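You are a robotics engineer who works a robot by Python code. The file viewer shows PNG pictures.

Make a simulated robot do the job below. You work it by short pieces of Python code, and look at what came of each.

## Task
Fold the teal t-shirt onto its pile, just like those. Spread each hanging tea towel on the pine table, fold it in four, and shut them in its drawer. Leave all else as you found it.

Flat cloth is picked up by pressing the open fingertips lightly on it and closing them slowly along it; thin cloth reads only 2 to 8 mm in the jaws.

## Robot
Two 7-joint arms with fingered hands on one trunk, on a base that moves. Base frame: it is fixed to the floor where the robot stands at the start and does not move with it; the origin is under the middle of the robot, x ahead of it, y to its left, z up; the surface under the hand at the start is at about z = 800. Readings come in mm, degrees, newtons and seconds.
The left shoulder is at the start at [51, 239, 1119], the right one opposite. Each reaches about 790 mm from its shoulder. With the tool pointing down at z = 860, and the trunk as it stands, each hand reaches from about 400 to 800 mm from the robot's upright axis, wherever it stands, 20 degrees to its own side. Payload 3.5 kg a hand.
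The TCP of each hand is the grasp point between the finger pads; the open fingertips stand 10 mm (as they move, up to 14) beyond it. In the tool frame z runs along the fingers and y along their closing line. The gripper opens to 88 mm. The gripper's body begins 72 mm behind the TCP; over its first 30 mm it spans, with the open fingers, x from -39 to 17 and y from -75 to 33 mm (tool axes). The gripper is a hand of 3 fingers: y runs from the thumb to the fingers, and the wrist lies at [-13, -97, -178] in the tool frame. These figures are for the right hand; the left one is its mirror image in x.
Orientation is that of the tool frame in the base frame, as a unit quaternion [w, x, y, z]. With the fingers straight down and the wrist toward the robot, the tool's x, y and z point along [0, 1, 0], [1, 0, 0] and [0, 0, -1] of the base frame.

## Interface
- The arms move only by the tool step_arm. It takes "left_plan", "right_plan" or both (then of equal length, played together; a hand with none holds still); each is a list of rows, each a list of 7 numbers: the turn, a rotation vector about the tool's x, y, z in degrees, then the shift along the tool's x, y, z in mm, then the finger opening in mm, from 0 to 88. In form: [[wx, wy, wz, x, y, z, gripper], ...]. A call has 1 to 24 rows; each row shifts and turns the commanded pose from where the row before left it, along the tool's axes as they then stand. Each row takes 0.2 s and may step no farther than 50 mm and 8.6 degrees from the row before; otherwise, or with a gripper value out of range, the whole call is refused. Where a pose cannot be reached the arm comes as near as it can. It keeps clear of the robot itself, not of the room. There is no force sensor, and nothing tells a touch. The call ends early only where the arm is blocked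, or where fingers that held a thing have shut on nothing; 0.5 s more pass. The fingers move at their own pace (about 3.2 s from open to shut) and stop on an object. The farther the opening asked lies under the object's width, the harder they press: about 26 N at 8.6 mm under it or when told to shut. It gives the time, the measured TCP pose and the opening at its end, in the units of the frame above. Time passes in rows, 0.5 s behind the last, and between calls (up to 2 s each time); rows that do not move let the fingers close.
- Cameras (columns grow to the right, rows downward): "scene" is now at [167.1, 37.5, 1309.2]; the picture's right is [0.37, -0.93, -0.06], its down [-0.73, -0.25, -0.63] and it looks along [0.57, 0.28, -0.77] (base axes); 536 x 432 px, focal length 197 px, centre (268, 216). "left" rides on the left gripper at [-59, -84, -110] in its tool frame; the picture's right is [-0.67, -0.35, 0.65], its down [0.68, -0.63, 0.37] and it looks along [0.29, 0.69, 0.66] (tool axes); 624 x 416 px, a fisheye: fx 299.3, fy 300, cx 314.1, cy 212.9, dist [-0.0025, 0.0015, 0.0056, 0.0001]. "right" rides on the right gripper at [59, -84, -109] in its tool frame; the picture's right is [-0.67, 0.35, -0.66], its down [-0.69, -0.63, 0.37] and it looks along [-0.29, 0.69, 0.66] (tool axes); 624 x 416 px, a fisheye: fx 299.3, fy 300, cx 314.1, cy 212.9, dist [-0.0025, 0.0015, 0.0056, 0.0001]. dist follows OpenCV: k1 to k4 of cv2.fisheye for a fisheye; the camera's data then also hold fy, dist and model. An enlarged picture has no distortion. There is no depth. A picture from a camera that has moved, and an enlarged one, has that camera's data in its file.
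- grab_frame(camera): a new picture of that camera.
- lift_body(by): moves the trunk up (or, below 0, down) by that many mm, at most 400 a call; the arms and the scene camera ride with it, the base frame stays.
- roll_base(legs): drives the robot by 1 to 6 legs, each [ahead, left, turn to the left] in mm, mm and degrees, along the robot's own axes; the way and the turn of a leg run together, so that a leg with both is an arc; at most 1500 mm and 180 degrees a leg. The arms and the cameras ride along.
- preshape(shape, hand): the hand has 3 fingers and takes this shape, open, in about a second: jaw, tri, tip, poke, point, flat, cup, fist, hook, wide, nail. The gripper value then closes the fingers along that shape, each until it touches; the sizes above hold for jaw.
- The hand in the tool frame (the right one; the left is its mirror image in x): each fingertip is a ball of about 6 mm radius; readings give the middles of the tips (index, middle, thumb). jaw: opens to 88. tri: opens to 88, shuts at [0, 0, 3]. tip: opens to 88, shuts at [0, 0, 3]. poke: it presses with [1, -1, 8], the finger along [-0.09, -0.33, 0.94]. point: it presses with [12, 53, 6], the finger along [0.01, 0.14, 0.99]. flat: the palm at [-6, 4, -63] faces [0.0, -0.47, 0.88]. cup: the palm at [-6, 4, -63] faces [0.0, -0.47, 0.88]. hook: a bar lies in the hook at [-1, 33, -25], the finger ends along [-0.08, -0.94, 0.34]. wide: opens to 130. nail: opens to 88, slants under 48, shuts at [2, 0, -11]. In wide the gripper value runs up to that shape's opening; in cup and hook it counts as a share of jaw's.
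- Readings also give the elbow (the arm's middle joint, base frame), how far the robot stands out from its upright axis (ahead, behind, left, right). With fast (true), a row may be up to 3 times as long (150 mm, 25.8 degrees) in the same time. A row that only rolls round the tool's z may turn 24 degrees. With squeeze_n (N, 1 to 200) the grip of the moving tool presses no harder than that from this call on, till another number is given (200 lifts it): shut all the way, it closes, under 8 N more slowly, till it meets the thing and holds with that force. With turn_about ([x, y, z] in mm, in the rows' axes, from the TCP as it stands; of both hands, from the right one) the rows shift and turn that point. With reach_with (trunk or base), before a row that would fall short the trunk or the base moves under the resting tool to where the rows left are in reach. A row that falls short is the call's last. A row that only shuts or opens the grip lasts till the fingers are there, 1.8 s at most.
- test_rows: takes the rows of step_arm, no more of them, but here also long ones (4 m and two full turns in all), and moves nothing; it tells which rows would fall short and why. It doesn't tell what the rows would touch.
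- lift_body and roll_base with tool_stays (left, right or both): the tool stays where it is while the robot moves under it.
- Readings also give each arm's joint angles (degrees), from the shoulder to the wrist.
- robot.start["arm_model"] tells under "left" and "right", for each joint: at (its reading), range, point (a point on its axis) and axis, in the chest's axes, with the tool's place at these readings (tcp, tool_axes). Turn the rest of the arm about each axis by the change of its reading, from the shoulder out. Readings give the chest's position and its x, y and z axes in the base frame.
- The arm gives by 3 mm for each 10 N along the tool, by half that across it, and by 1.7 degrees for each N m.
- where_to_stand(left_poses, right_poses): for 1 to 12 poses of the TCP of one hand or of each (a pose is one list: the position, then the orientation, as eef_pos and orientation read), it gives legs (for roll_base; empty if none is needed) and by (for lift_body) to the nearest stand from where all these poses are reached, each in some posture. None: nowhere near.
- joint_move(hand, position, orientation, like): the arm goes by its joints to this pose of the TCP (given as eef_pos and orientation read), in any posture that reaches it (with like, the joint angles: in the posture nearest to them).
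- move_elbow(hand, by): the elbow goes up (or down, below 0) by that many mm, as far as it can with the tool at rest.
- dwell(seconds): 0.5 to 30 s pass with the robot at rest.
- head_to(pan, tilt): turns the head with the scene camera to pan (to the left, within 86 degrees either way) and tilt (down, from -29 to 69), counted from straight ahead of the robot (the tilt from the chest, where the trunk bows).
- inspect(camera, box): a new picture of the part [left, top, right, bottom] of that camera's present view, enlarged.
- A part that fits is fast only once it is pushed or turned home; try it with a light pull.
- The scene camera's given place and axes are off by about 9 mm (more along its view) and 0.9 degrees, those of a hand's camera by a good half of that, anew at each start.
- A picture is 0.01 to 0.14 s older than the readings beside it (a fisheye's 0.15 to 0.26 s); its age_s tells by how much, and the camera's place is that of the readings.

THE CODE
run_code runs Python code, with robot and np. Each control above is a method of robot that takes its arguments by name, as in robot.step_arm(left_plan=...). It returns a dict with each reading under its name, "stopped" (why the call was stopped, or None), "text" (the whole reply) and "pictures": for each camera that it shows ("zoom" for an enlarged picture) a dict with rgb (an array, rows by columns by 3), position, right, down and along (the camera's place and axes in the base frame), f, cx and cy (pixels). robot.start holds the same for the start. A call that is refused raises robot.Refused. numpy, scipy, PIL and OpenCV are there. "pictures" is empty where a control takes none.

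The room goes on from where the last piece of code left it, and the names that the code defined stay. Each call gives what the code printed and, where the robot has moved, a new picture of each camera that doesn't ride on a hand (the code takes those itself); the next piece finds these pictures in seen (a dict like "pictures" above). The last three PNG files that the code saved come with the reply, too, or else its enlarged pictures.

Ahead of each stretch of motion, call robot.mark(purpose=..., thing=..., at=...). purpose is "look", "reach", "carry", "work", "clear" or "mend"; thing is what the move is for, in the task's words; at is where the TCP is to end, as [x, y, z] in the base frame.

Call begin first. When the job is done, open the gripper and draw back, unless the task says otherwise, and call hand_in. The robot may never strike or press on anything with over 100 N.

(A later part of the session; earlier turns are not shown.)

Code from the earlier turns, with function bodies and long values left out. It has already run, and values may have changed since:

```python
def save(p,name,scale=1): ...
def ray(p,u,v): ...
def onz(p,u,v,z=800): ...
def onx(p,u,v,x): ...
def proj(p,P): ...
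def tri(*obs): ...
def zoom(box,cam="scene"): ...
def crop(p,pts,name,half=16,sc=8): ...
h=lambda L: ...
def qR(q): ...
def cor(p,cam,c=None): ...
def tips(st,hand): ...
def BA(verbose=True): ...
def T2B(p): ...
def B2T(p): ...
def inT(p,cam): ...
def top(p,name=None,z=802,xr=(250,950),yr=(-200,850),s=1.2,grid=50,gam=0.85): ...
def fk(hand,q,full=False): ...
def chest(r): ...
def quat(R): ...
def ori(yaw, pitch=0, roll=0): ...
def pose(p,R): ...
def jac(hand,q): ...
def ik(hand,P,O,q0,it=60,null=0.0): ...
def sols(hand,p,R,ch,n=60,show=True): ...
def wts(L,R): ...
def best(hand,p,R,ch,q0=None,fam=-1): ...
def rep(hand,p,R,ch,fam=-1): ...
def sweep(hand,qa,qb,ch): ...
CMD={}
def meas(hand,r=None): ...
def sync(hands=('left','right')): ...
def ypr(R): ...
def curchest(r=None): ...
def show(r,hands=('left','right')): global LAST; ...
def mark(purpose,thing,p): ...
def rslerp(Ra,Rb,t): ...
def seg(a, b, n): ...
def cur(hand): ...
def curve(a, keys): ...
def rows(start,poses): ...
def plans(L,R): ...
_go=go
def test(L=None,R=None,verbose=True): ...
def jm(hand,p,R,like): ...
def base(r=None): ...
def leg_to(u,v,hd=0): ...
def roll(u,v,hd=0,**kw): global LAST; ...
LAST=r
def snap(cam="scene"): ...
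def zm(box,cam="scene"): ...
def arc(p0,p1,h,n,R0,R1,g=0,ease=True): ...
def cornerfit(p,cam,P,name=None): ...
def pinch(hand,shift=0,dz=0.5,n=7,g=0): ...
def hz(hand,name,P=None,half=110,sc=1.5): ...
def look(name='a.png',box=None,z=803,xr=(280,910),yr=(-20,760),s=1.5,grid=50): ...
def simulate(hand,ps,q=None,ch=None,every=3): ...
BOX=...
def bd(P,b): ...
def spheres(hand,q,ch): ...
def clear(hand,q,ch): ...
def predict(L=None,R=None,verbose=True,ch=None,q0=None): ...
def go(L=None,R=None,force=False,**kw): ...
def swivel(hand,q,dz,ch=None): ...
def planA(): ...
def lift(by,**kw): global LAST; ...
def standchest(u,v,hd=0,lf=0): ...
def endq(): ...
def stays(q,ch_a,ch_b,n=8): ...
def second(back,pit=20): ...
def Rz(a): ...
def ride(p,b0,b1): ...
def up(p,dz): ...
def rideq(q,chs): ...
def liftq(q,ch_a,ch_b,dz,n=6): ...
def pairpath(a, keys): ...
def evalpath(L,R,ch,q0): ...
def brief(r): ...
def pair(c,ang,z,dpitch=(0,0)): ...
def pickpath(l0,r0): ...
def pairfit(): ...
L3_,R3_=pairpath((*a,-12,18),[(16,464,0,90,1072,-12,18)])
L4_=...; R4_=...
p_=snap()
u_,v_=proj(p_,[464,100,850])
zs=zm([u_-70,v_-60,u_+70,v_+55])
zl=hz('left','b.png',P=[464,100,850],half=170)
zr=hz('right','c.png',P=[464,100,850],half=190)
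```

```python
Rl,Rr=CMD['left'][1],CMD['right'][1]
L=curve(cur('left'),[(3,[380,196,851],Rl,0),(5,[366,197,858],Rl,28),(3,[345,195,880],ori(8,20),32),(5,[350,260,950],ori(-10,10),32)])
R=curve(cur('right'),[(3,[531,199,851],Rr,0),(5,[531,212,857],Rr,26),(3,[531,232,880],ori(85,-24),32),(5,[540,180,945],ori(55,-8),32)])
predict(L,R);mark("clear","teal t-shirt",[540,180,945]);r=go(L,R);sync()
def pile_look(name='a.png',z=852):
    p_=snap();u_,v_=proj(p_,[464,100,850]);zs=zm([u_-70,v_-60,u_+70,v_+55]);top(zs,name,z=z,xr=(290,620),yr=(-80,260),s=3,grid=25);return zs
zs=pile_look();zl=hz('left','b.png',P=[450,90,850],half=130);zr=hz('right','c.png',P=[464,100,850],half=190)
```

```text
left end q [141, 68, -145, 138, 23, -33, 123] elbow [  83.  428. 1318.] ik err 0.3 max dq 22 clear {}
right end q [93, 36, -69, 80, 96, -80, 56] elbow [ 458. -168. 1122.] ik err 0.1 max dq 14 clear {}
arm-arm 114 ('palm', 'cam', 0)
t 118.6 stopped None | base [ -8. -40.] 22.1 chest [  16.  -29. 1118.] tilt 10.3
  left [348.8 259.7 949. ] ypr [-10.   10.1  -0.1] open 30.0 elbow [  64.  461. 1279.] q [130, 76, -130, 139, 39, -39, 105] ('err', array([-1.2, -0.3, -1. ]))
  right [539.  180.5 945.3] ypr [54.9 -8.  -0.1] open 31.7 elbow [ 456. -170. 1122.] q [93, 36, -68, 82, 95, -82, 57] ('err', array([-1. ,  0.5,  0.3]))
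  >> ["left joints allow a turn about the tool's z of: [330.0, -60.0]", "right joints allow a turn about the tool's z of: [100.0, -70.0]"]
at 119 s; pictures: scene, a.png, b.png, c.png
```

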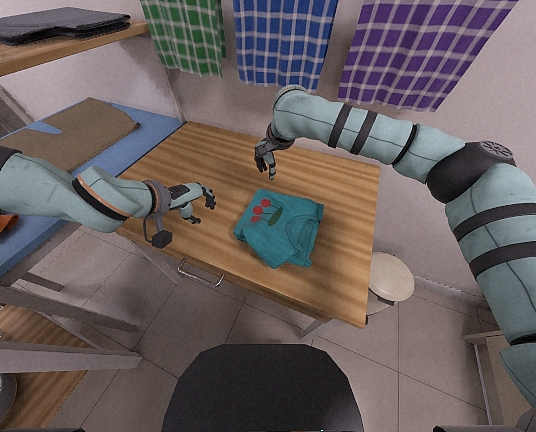

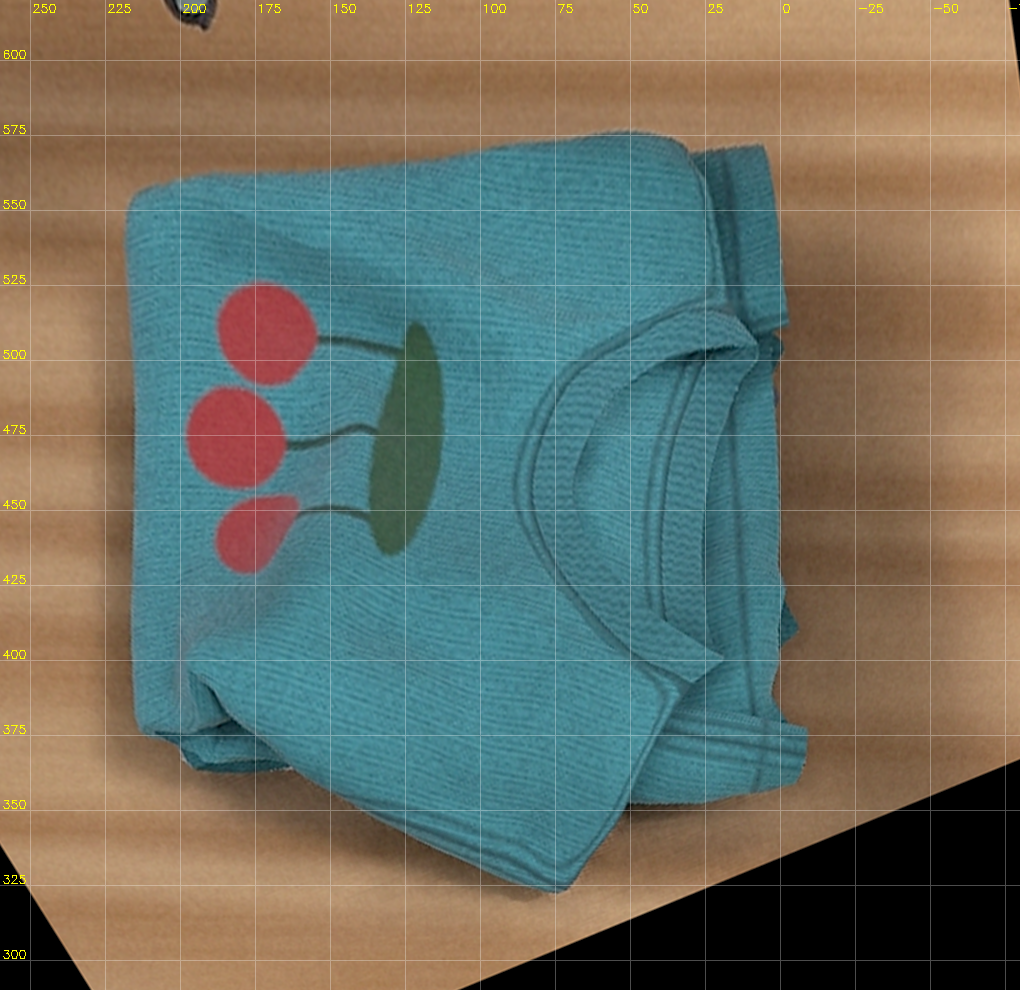

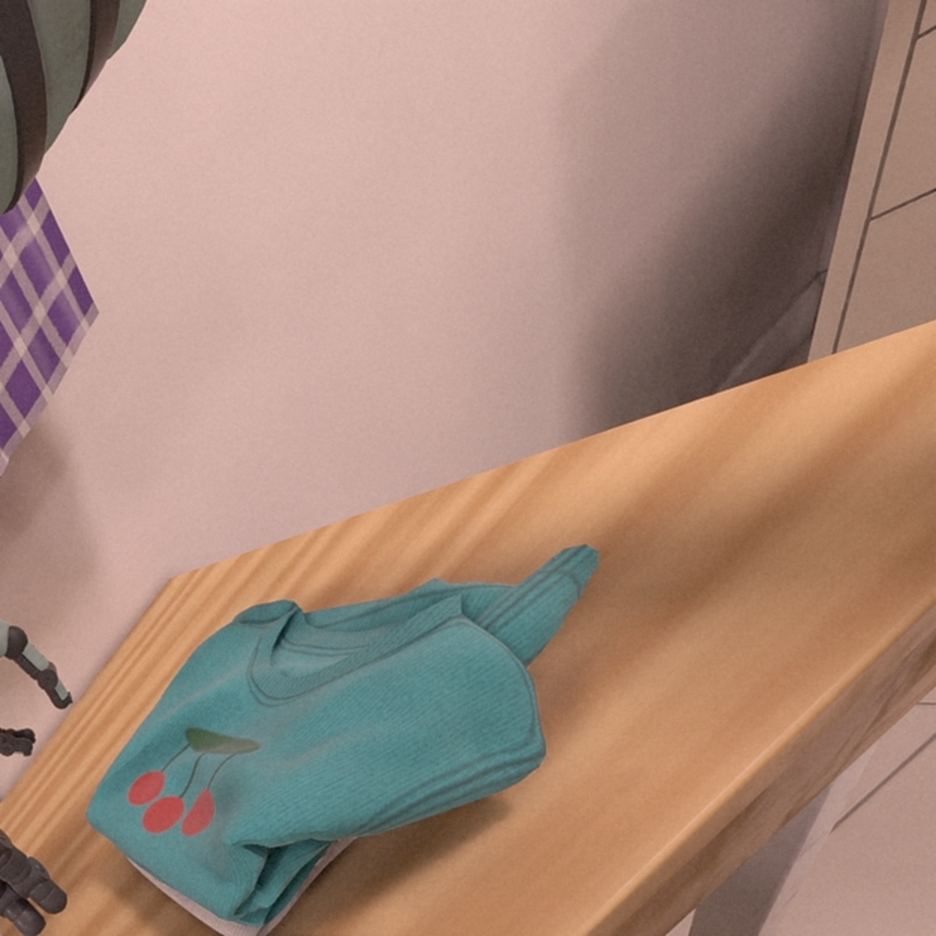

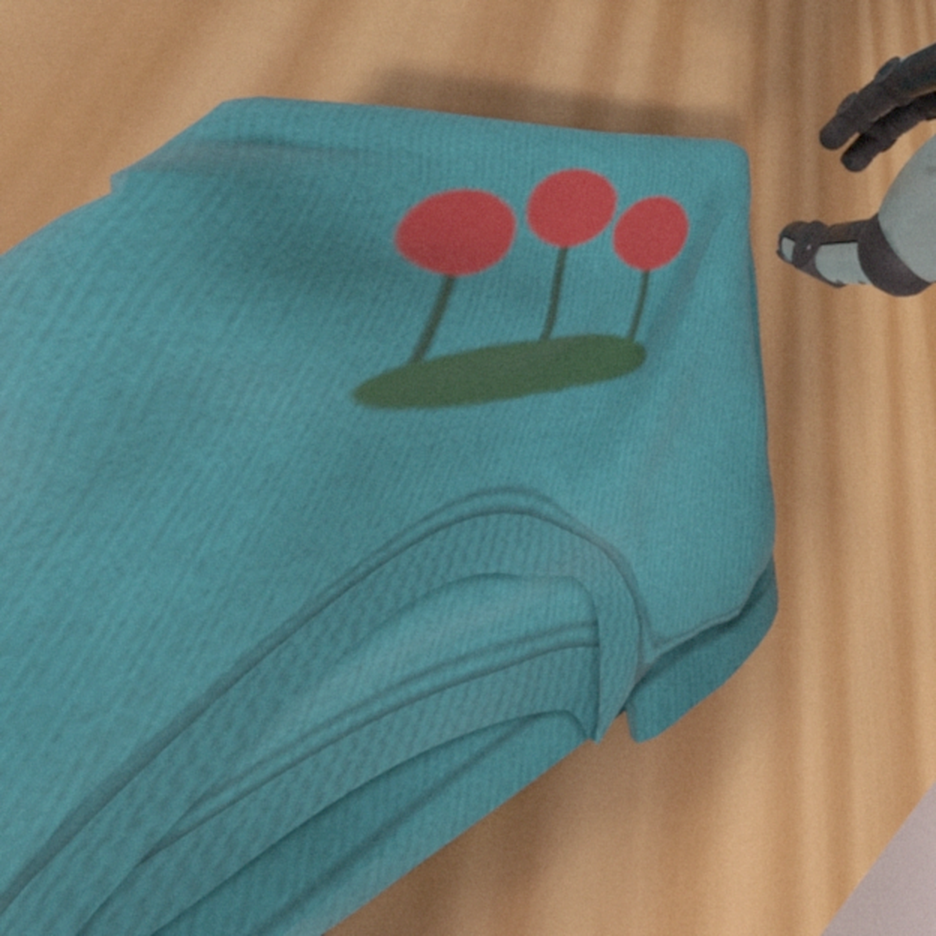

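```python
R=curve(cur('right'),[(7,[440,90,925],ori(28,3),30),(4,[378,62,885],ori(10,12),30),(4,[378,62,850],ori(10,12),30)])
predict(None,R);mark("mend","teal t-shirt",[378,62,850]);r=go(None,R)
zr=hz('right','a.png',half=130);zl=hz('left','b.png',P=[385,65,850],half=70)
```

```text
right end q [57, 30, -69, 132, 78, -163, 168] elbow [ 401. -220.  937.] ik err 22.0 max dq 43 clear {}
t 123.2 stopped stopped in row 12 (right hand): the arm was blocked; the commanded pose is now the measured one | base [ -8. -40.] 22.1 chest [  15.  -28. 1118.] tilt 10.2
  left [349.  260.  949.1] ypr [-9.8 10.  -0.2] open 30.0 elbow [  65.  460. 1279.] q [130, 75, -130, 139, 39, -39, 105] ('err', array([0.2, 0.3, 0.1]))
  right [385.6  66.8 908.5] ypr [16.1  9.5 -0.2] open 30.7 elbow [ 252. -153.  840.] q [32, 0, -37, 134, 49, -165, 110] ('err', array([ 7.6,  4.8, 58.5]))
  >> ["right joints allow a turn about the tool's z of: [10.0, -350.0]", 'stopped in row 12 (right hand): the arm was blocked; the commanded pose is now the measured one']
Traceback (most recent call last):
  File "code69", line 2, in <module>
    predict(None,R);mark("mend","teal t-shirt",[378,62,850]);r=go(None,R)
                                                               ~~^^^^^^^^
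  File "code31", line 42, in go
    return _go(L,R,**kw)
  File "code16", line 46, in go
    show(r);sync(list(P));raise RuntimeError('stopped: '+str(r['stopped']))
                          ^^^^^^^^^^^^^^^^^^^^^^^^^^^^^^^^^^^^^^^^^^^^^^^^^
RuntimeError: stopped: stopped in row 12 (right hand): the arm was blocked; the commanded pose is now the measured one
at 123 s; pictures: scene
```

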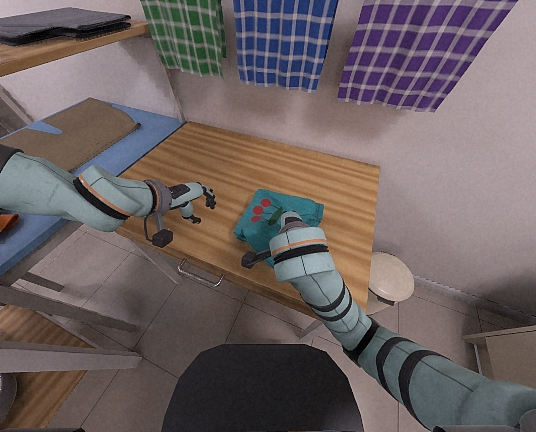

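```python
def qnow_(): return {h_:np.array(LAST[h_+'_joint angles']) for h_ in ('left','right')}
def go(L=None,R=None,force=False,minmargin=6,**kw):
    if not force:
        e=evalpath(L,R,curchest(),qnow_())
        if e['err']>1.5 or e['margin']<minmargin or e['dq']>32: raise RuntimeError('near joint limits, not moved: '+str(brief(e)))
        if not predict(L,R,False): raise RuntimeError('too near the room, not moved')
        if not test(L,R,False): raise RuntimeError('dry run failed, not moved')
    return _go(L,R,**kw)
print(clear('right',qnow_()['right'],curchest()))
for dz in (60,120,200):
    q1=swivel('right',qnow_()['right'],dz);c,C=curchest();print(dz,q1.round(),(C@fk('right',q1,True)[2][3]+c).round(),clear('right',q1,curchest()))
b0=base();b2=(-15,-40,0);ch2=standchest(*b2,0)
for t in np.linspace(0,1,5): print([clear(h_,qnow_()[h_],standchest(*(b0*(1-t)+np.array(b2)*t),0)) for h_ in ('left','right')])
l0=ride(cur('left'),b0,b2);r0=ride(cur('right'),b0,b2);print(l0[0].round(),ypr(l0[1]).round(),r0[0].round(),ypr(r0[1]).round())
for p,R_ in (([378,62,850],ori(12,12)),([378,62,850],ori(20,12)),([420,62,930],ori(15,12)),([376,62,865],ori(15,30))): rep('right',p,R_,ch2)
zs=pile_look()
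```

```text
(-12, 'upper', 'table')
60 [  32.   -1.  -37.  134.   46. -163.  107.] [ 247. -152.  839.] (-9, 'upper', 'table')
120 [  32.   -1.  -37.  134.   46. -163.  107.] [ 247. -152.  839.] (-9, 'upper', 'table')
200 [  32.   -1.  -37.  134.   46. -163.  107.] [ 247. -152.  839.] (-9, 'upper', 'table')
[(193, 'palm', 'pile'), (-13, 'upper', 'table')]
[(179, 'palm', 'pile'), (-1, 'upper', 'table')]
[(173, 'palm', 'pile'), (20, 'upper', 'table')]
[(172, 'palm', 'pile'), (45, 'upper', 'table')]
[(172, 'palm', 'pile'), (73, 'upper', 'table')]
[428. 103. 949.] [-32.  10.  -0.] [390. -89. 908.] [-6.  9. -0.]
right [378, 62, 850] [57, 7, -67, 113, 47, -132, 121] margin 30 elbow [286, -248, 911] wrist [252, 22, 1004] 7
right [378, 62, 850] [58, 11, -68, 116, 45, -121, 112] margin 28 elbow [297, -267, 921] wrist [258, 5, 1004] 7
right [420, 62, 930] [74, 13, -61, 113, 65, -131, 122] margin 31 elbow [344, -253, 993] wrist [296, 16, 1084] 7
right [376, 62, 865] [61, 12, -80, 118, 29, -128, 128] margin 26 elbow [303, -264, 928] wrist [212, 5, 971] 7
at 123 s; pictures: a.png
```

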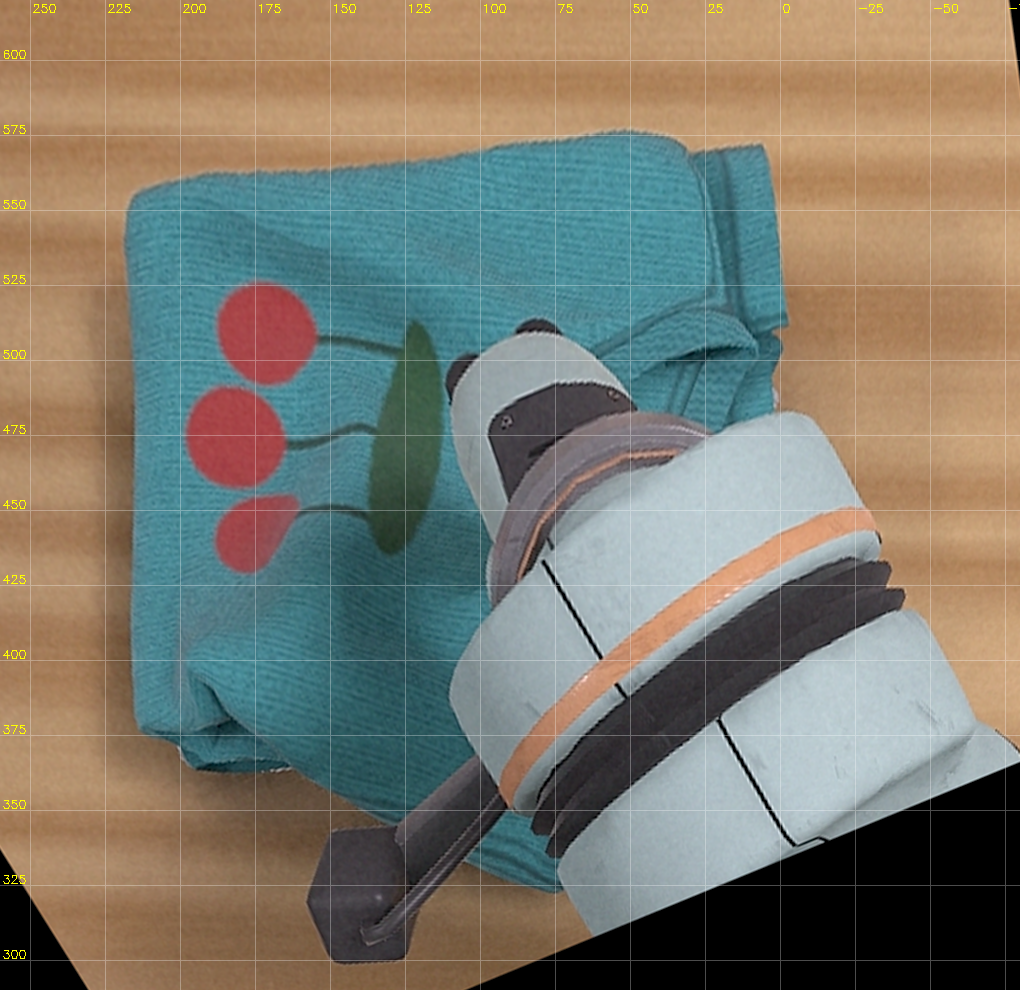

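```python
mark("mend","teal t-shirt",[378,62,850])
r=roll(*b2)
L=curve(cur('left'),[(7,[520,320,950],ori(-30,15),32)])
e=evalpath(L,None,curchest(),qnow_());print(brief(e),e['q']);r=go(L,None)
q1=swivel('right',best('right',[385,62,925],ori(14,12),curchest())[0][1],25);print(q1.round())
sweep('right',qnow_()['right'],q1,curchest())
print(min(clear('right',qnow_()['right']*(1-t)+q1*t,curchest()) for t in np.linspace(0,1,9)))
```

```text
t 124.9 stopped None | base [-14. -41.] 0.4 chest [  10.  -38. 1118.] tilt 10.2
  left [428.2 103.  949.5] ypr [-32.1  10.1  -0.2] open 30.0 elbow [ 240.  396. 1280.] q [130, 75, -130, 139, 39, -39, 105] ('err', array([0., 0., 0.]))
  right [390.2 -89.5 908.8] ypr [-6.   9.5 -0.3] open 30.7 elbow [ 183. -244.  841.] q [32, 0, -37, 134, 49, -165, 110] ('err', array([0., 0., 0.]))
{'err': np.float64(0.2), 'margin': 2, 'dq': 41, 'clear': ('pile', 166)} {'left': array([ 109.10815985,   98.67650252, -118.47807849,  106.57650683,  134.12409416,  -15.97398976,  -28.14407781])}
Traceback (most recent call last):
  File "code71", line 4, in <module>
    e=evalpath(L,None,curchest(),qnow_());print(brief(e),e['q']);r=go(L,None)
                                                                   ~~^^^^^^^^
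  File "code70", line 5, in go
    if e['err']>1.5 or e['margin']<minmargin or e['dq']>32: raise RuntimeError('near joint limits, not moved: '+str(brief(e)))
                                                            ^^^^^^^^^^^^^^^^^^^^^^^^^^^^^^^^^^^^^^^^^^^^^^^^^^^^^^^^^^^^^^^^^^
RuntimeError: near joint limits, not moved: {'err': np.float64(0.2), 'margin': 2, 'dq': 41, 'clear': ('pile', 166)}
at 125 s; pictures: scene
```

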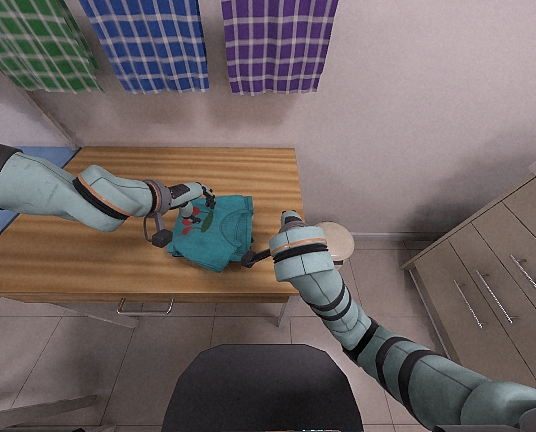

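```python
def jsweep(hand,q1,ch=None,n=11):
    ch=ch or curchest();c,C=ch;q0=qnow_()[hand];w=(1e9,);P=[]
    for t in np.linspace(0,1,n):
        q=q0*(1-t)+np.array(q1)*t;w=min(w,clear(hand,q,ch));P.append(C@fk(hand,q)[0]+c)
    print(hand,'to',np.round(q1).astype(int).tolist(),'clear',w,'tcp',np.round(P[::2]).astype(int).tolist())
ol=best('left',[520,310,960],ori(-30,15),curchest())
for m,q,pts in ol: print(q.round(),round(m),pts[3].round())
ql=min(ol,key=lambda a:abs(a[2][3][2]-1010))[1];jsweep('left',ql)
orr=best('right',[385,62,925],ori(14,12),curchest())
for m,q,pts in orr: print(q.round(),round(m),pts[3].round())
qr=min(orr,key=lambda a:abs(a[2][3][2]-1050))[1];jsweep('right',qr)
```

```text
[  31.   43.   18.  106.   95. -101.   15.] 38 [183. 399. 924.]
[  32.   38.   22.  107.   95. -108.   16.] 37 [194. 378. 912.]
[  33.   37.   23.  107.   94. -110.   16.] 37 [198. 372. 909.]
[  36.   31.   27.  107.   94. -118.   16.] 37 [211. 347. 899.]
[  38.   26.   31.  107.   94. -125.   17.] 37 [224. 323. 894.]
[ 92. 100. -96. 109. 119. -21. -11.] 35 [ 148.  477. 1202.]
[ 115.   98. -123.  108.  129.  -16.  -22.] 24 [ 155.  468. 1224.]
left to [31, 43, 18, 106, 95, -101, 15] clear (97, 'upper', 'table') tcp [[426, 101, 952], [465, 42, 973], [495, 12, 1006], [528, 44, 1033], [550, 151, 1022], [520, 310, 960]]
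[  96.   19.  -80.  118.   77. -121.  145.] 26 [ 371. -246. 1104.]
[  72.   11.  -63.  118.   70. -142.  133.] 22 [ 334. -242.  980.]
[119.  20. -98. 118.  77. -97. 152.] 20 [ 355. -213. 1221.]
[  53.   -2.  -51.  117.   51. -145.  110.] 19 [ 263. -207.  900.]
[  40.  -13.  -45.  116.   29. -136.   85.] 10 [ 197. -167.  868.]
[  39.  -15.  -44.  116.   25. -134.   81.] 8 [ 187. -161.  866.]
[  36.  -18.  -43.  116.   20. -131.   75.] 5 [ 171. -151.  864.]
right to [96, 19, -80, 118, 77, -121, 145] clear (56, 'upper', 'table') tcp [[388, -91, 911], [386, -15, 937], [372, 38, 946], [361, 67, 940], [364, 73, 929], [385, 62, 925]]
at 125 s; pictures: none, as the robot has not moved
```

```python
ql=swivel('left',ql,110);jsweep('left',ql)
r=jm('left',[520,310,960],ori(-30,15),ql)
qr=swivel('right',qr,-30);r=jm('right',[385,62,925],ori(14,12),qr);sync()
R=curve(cur('right'),[(3,[378,62,880],ori(12,12),30),(4,[378,62,850],ori(12,12),30)])
r=go(None,R)
zr=hz('right','a.png',half=130);zl=hz('left','b.png',P=[385,65,850],half=50)
```

```text
left to [26, 73, -3, 106, 100, -63, 10] clear (167, 'palm', 'pile') tcp [[426, 101, 952], [458, 78, 951], [489, 82, 956], [517, 124, 960], [531, 202, 960], [520, 310, 960]]
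t 128.3 stopped None | base [-14. -41.] 0.5 chest [  10.  -38. 1118.] tilt 10.2
  left [519.3 310.3 959.6] ypr [-29.8  15.   -0.1] open 30.0 elbow [ 139.  480. 1037.] q [25, 74, -3, 107, 100, -63, 11] ('err', array([-0.7,  0.3, -0.4]))
  right [390.1 -89.6 908.7] ypr [-6.   9.4 -0.3] open 30.7 elbow [ 183. -244.  841.] q [32, 0, -37, 134, 48, -165, 110] ('err', array([-0.1, -0.1, -0.1]))
t 130.6 stopped None | base [-14. -41.] 0.5 chest [  11.  -38. 1118.] tilt 10.3
  left [520.2 309.9 960.1] ypr [-29.8  15.   -0.1] open 30.0 elbow [ 140.  480. 1038.] q [26, 74, -3, 107, 100, -63, 11] ('err', array([ 0.2, -0.1,  0.1]))
  right [385.1  62.7 925.2] ypr [14.2 12.   0.1] open 30.7 elbow [ 368. -249. 1073.] q [90, 18, -75, 119, 77, -128, 143] ('err', array([0.1, 0.7, 0.2]))
t 132.5 stopped None | base [-14. -41.] 0.5 chest [  10.  -38. 1118.] tilt 10.3
  left [519.8 309.8 960.2] ypr [-29.8  15.   -0.1] open 30.0 elbow [ 140.  480. 1037.] q [26, 74, -3, 107, 100, -63, 11] ('err', array([-0.4, -0.1,  0.1]))
  right [377.7  61.2 852.1] ypr [11.9 12.1 -0.1] open 31.0 elbow [ 355. -246. 1028.] q [83, 15, -84, 115, 65, -125, 145] ('err', array([-0.3, -0.8,  2.1]))
  >> ["right joints allow a turn about the tool's z of: [20.0, -90.0]"]
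at 132 s; pictures: scene, a.png, b.png
```

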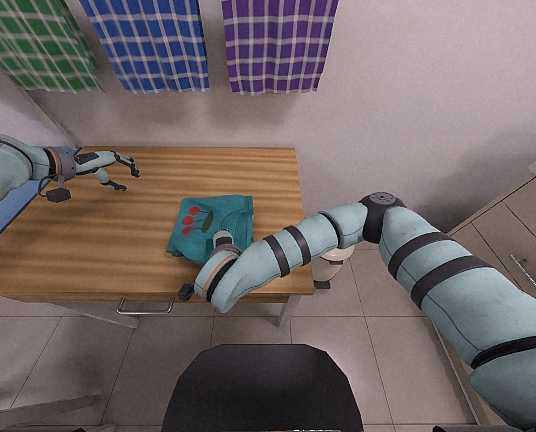

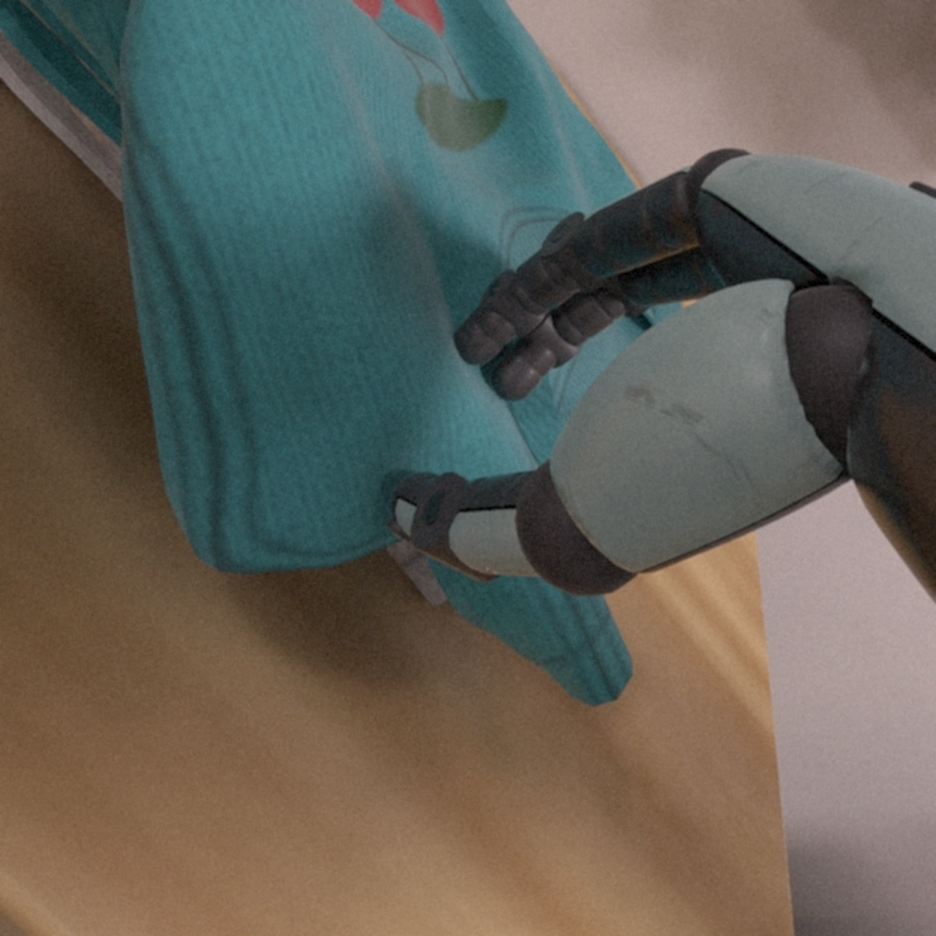

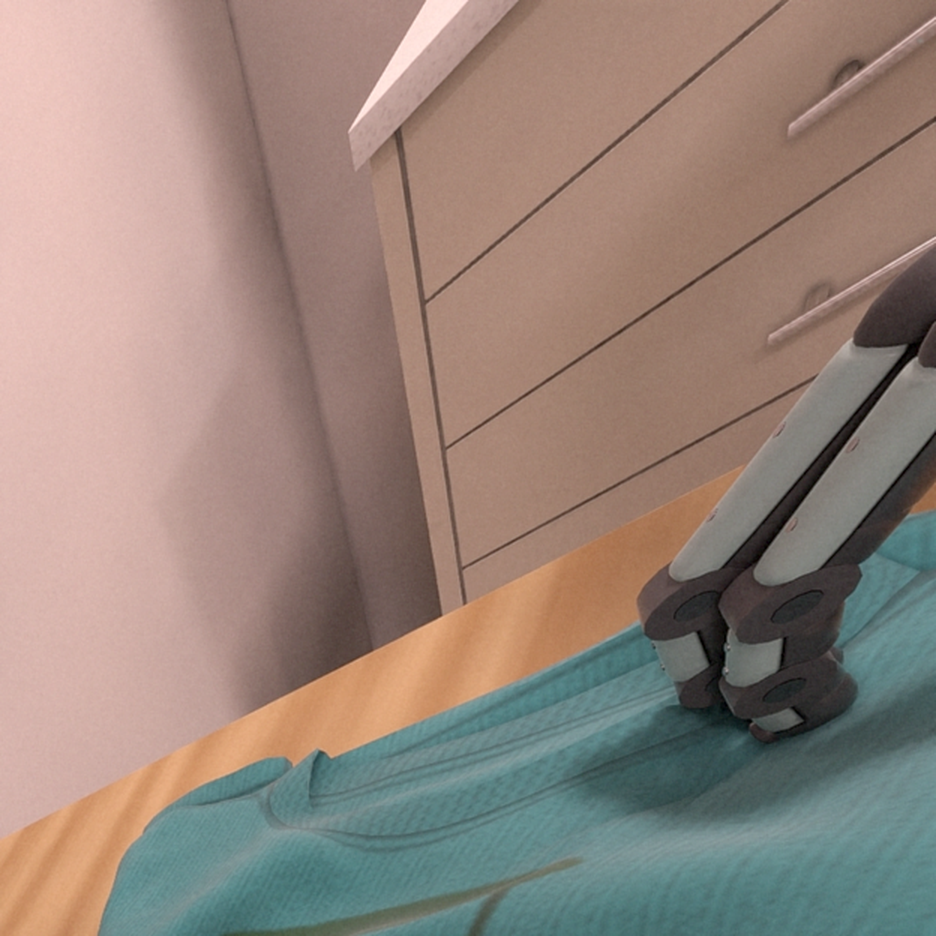

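```python
R=pinch('right',12,dz=2,n=6)
R+=curve(R[-1],[(5,[400,68,895],ori(12,14),0)])
r=go(None,R)
zr=hz('right','a.png',half=150);zl=hz('left','b.png',P=[400,65,870],half=70);p_=snap();u_,v_=proj(p_,[440,100,850]);save(zm([u_-65,v_-50,u_+65,v_+55]),'c.png',1.6)
```

```text
t 135.4 stopped None | base [-14. -41.] 0.5 chest [  10.  -38. 1118.] tilt 10.3
  left [520.3 309.9 960.1] ypr [-29.8  15.   -0.1] open 30.0 elbow [ 140.  480. 1038.] q [26, 74, -3, 107, 100, -63, 11] ('err', array([ 0.1, -0. ,  0. ]))
  right [399.4  67.4 894.9] ypr [11.9 13.7 -0. ] open 6.5 elbow [ 363. -246. 1055.] q [87, 16, -79, 114, 69, -125, 143] ('err', array([-0.6, -0.6, -0.1]))
  >> ["right joints allow a turn about the tool's z of: [20.0, -330.0]"]
at 136 s; pictures: scene, a.png, b.png, c.png
```

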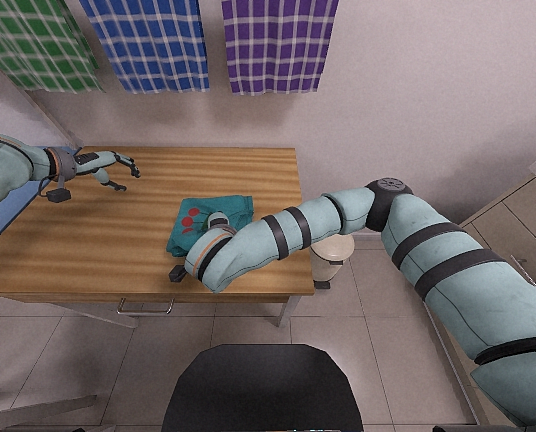

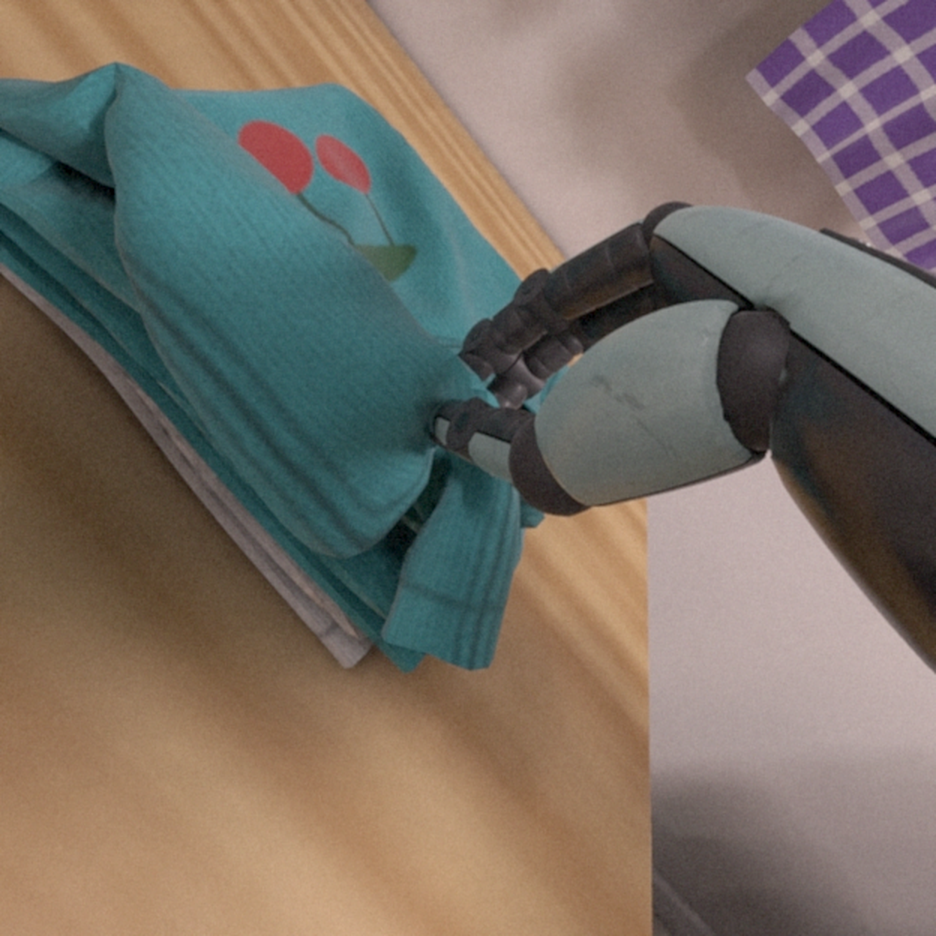

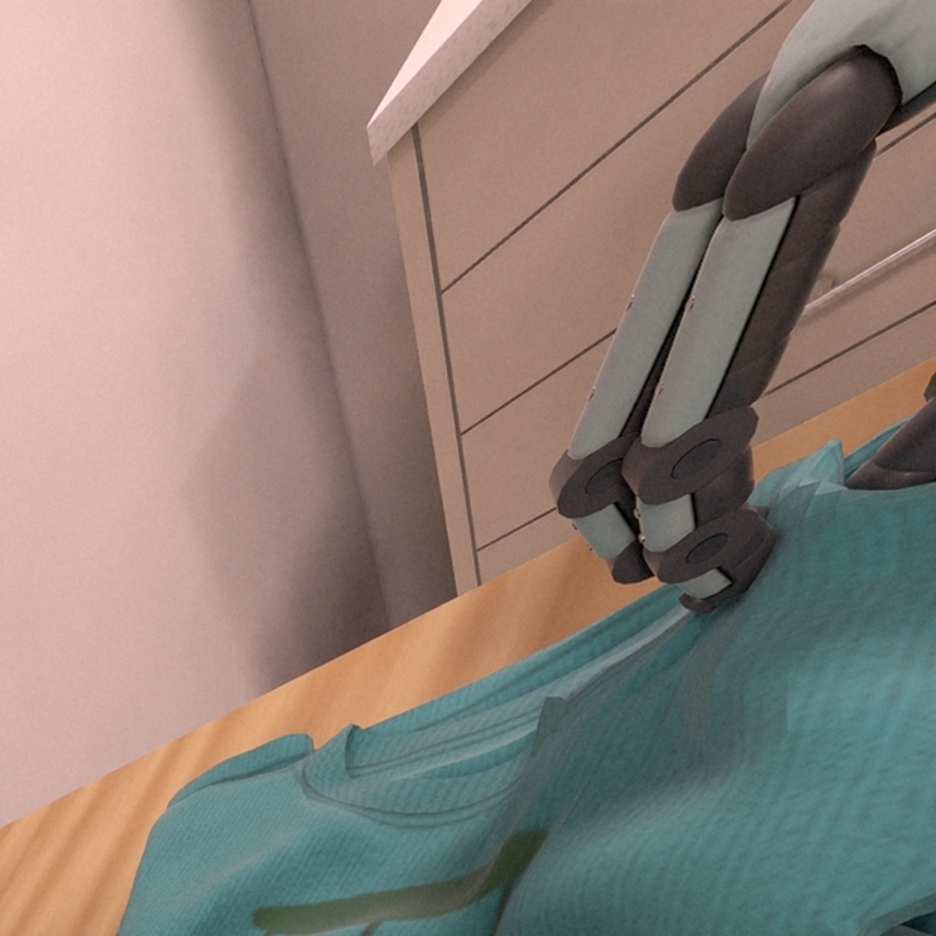

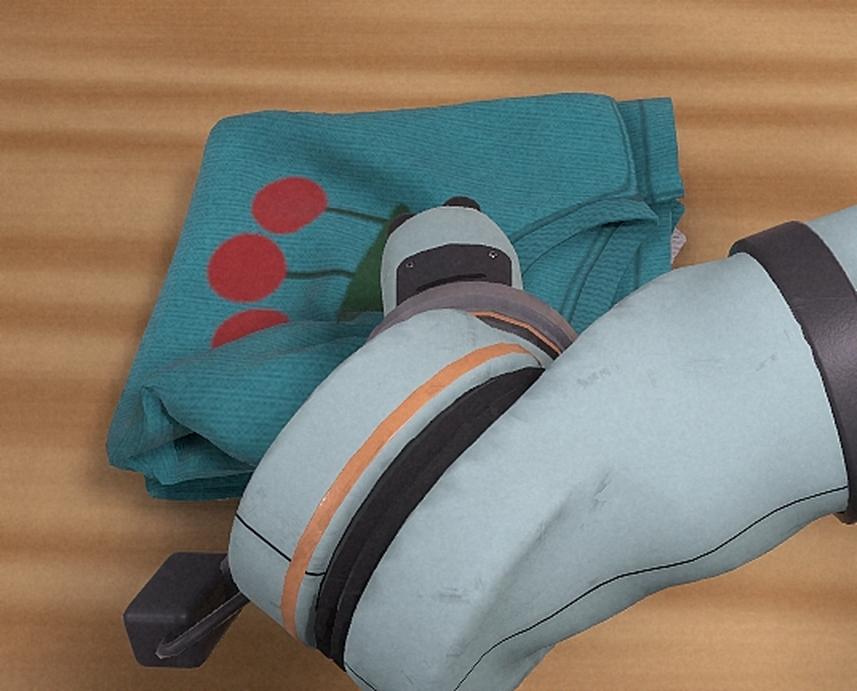

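```python
R=curve(cur('right'),[(4,[440,72,922],ori(12,24),0),(3,[434,68,898],ori(12,30),0),(4,[402,60,880],ori(12,33),0),(3,[388,55,870],ori(12,33),0)])
print(brief(evalpath(None,R,curchest(),qnow_())));r=go(None,R)
zr=hz('right','a.png',half=150);zl=hz('left','b.png',P=[400,65,870],half=70);zs=pile_look('c.png')
```

```text
{'err': np.float64(0.0), 'margin': 20, 'dq': 3, 'clear': ('pile', 81)}
t 139.1 stopped None | base [-14. -41.] 0.5 chest [  10.  -38. 1118.] tilt 10.3
  left [520.4 310.  959.9] ypr [-29.8  15.   -0.1] open 30.0 elbow [ 140.  480. 1038.] q [26, 74, -3, 107, 100, -63, 11] ('err', array([ 0.1,  0.1, -0.2]))
  right [387.2  54.8 870.3] ypr [12.1 32.8 -0.1] open 4.8 elbow [ 332. -258.  974.] q [72, 14, -87, 118, 40, -136, 145] ('err', array([-0.8, -0.2,  0.3]))
  >> ["right joints allow a turn about the tool's z of: [50.0, -140.0]"]
at 139 s; pictures: scene, a.png, b.png, c.png
```

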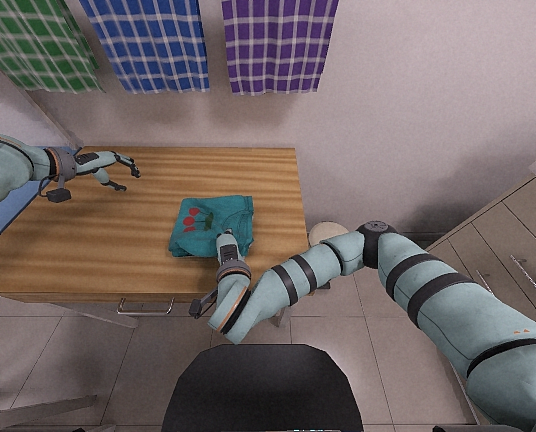

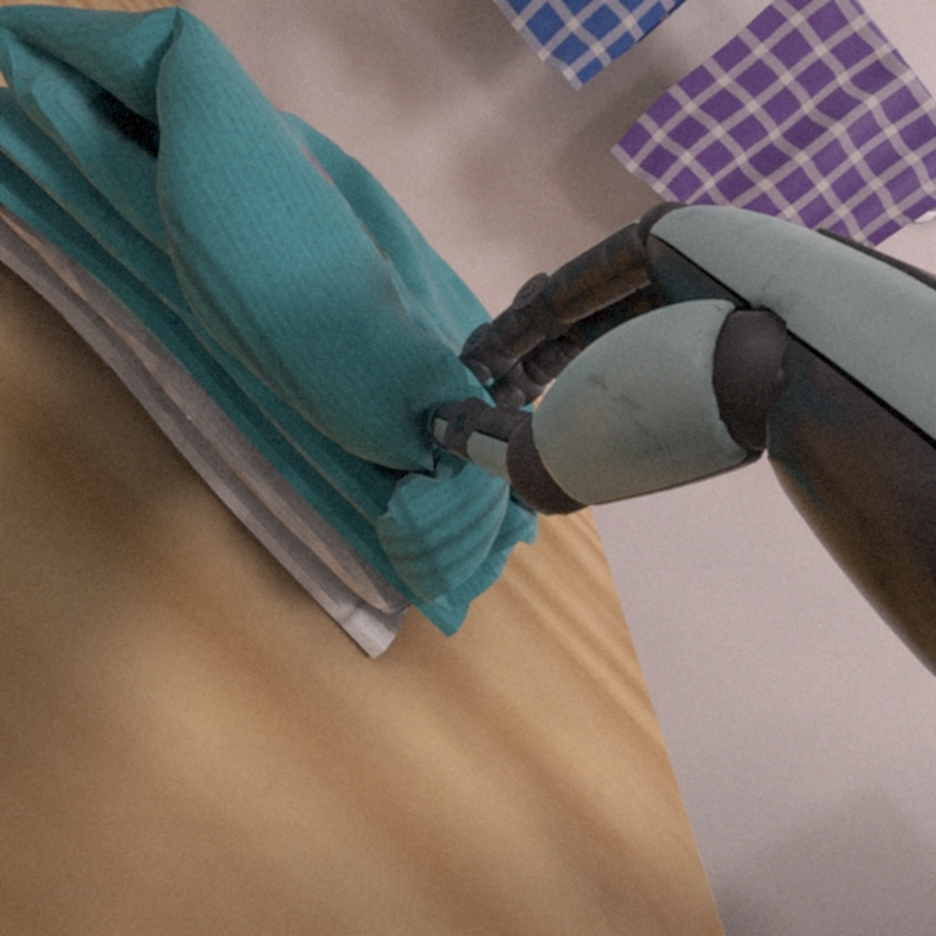

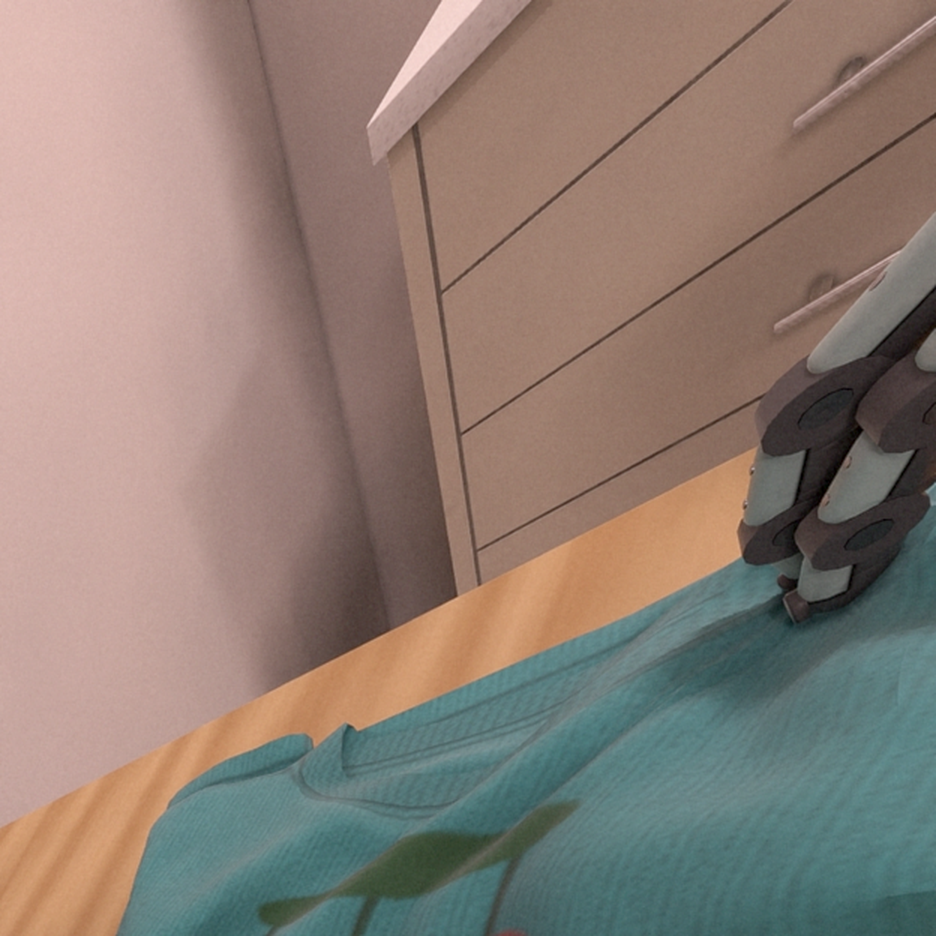

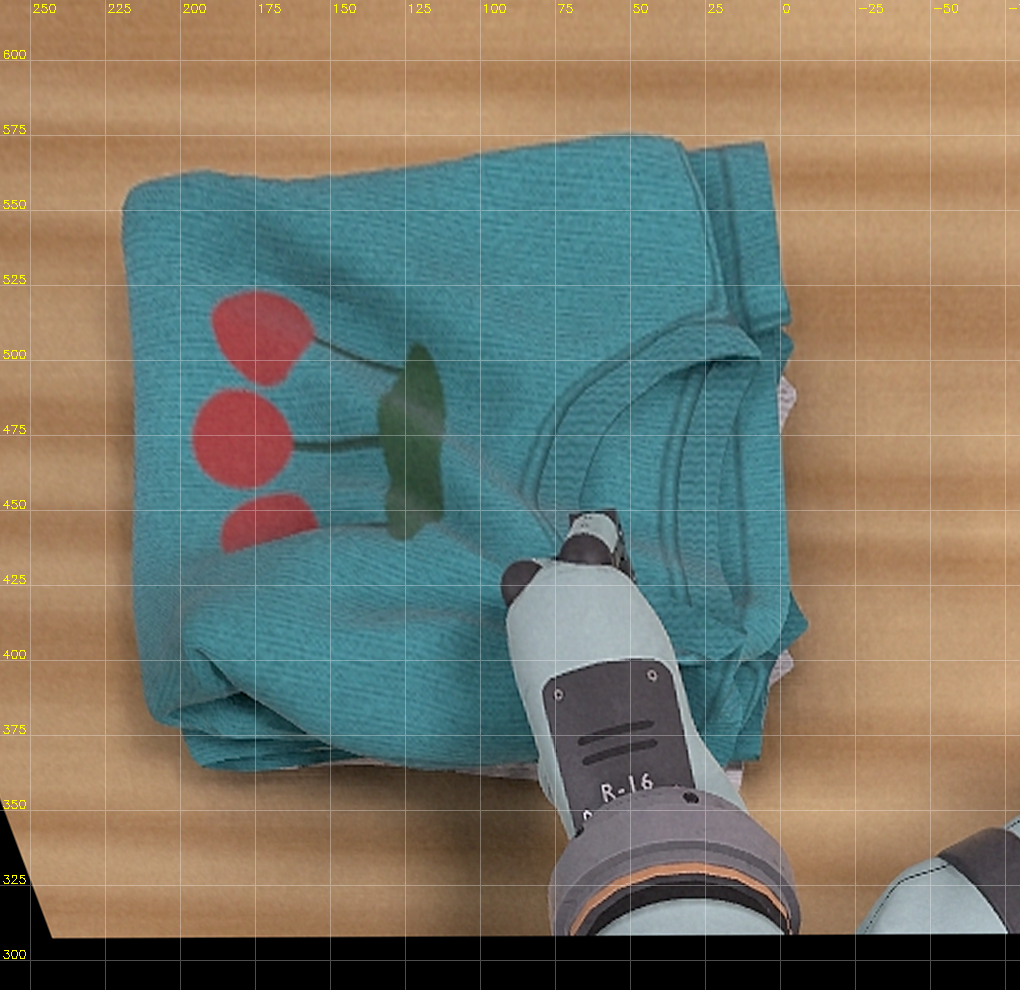

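```python
R=curve(cur('right'),[(2,[384,54,866],ori(12,33),0),(4,[372,52,866],ori(12,33),20),(3,[358,48,895],ori(13,28),24),(6,[440,-70,960],ori(25,25),30)])
mark("clear","teal t-shirt",[440,-70,960]);print(brief(evalpath(None,R,curchest(),qnow_())));r=go(None,R);sync()
zs=pile_look('a.png',858);zr=hz('right','b.png',P=[450,100,850],half=120);zl=hz('left','c.png',P=[450,100,850],half=90)
```

```text
{'err': np.float64(0.0), 'margin': 5, 'dq': 15, 'clear': ('pile', 80)}
Traceback (most recent call last):
  File "code76", line 2, in <module>
    mark("clear","teal t-shirt",[440,-70,960]);print(brief(evalpath(None,R,curchest(),qnow_())));r=go(None,R);sync()
                                                                                                   ~~^^^^^^^^
  File "code70", line 5, in go
    if e['err']>1.5 or e['margin']<minmargin or e['dq']>32: raise RuntimeError('near joint limits, not moved: '+str(brief(e)))
                                                            ^^^^^^^^^^^^^^^^^^^^^^^^^^^^^^^^^^^^^^^^^^^^^^^^^^^^^^^^^^^^^^^^^^
RuntimeError: near joint limits, not moved: {'err': np.float64(0.0), 'margin': 5, 'dq': 15, 'clear': ('pile', 80)}
at 139 s; pictures: none, as the robot has not moved
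```

```python
R=curve(cur('right'),[(2,[384,54,866],ori(12,33),0),(4,[372,52,866],ori(12,33),20),(3,[362,46,897],ori(18,28),24),(7,[480,-90,960],ori(42,25),30)])
print(brief(evalpath(None,R,curchest(),qnow_())));r=go(None,R);sync()
zs=pile_look('a.png',858);zr=hz('right','b.png',P=[450,100,850],half=120);zl=hz('left','c.png',P=[450,100,850],half=90)
```

```text
{'err': np.float64(0.0), 'margin': 7, 'dq': 18, 'clear': ('pile', 80)}
t 142.8 stopped None | base [-14. -41.] 0.4 chest [  10.  -39. 1119.] tilt 10.2
  left [520.5 309.8 959.9] ypr [-29.8  15.   -0.1] open 30.0 elbow [ 139.  480. 1038.] q [26, 73, -3, 107, 100, -63, 11] ('err', array([ 0.3, -0. , -0.2]))
  right [479.4 -91.4 960. ] ypr [41.8 24.8 -0.1] open 28.3 elbow [ 291. -479. 1154.] q [89, 68, -84, 129, 36, -45, 89] ('err', array([-0.6, -1.4,  0. ]))
  >> ["right joints allow a turn about the tool's z of: [70.0, -300.0]"]
at 143 s; pictures: scene, a.png, b.png, c.png
```

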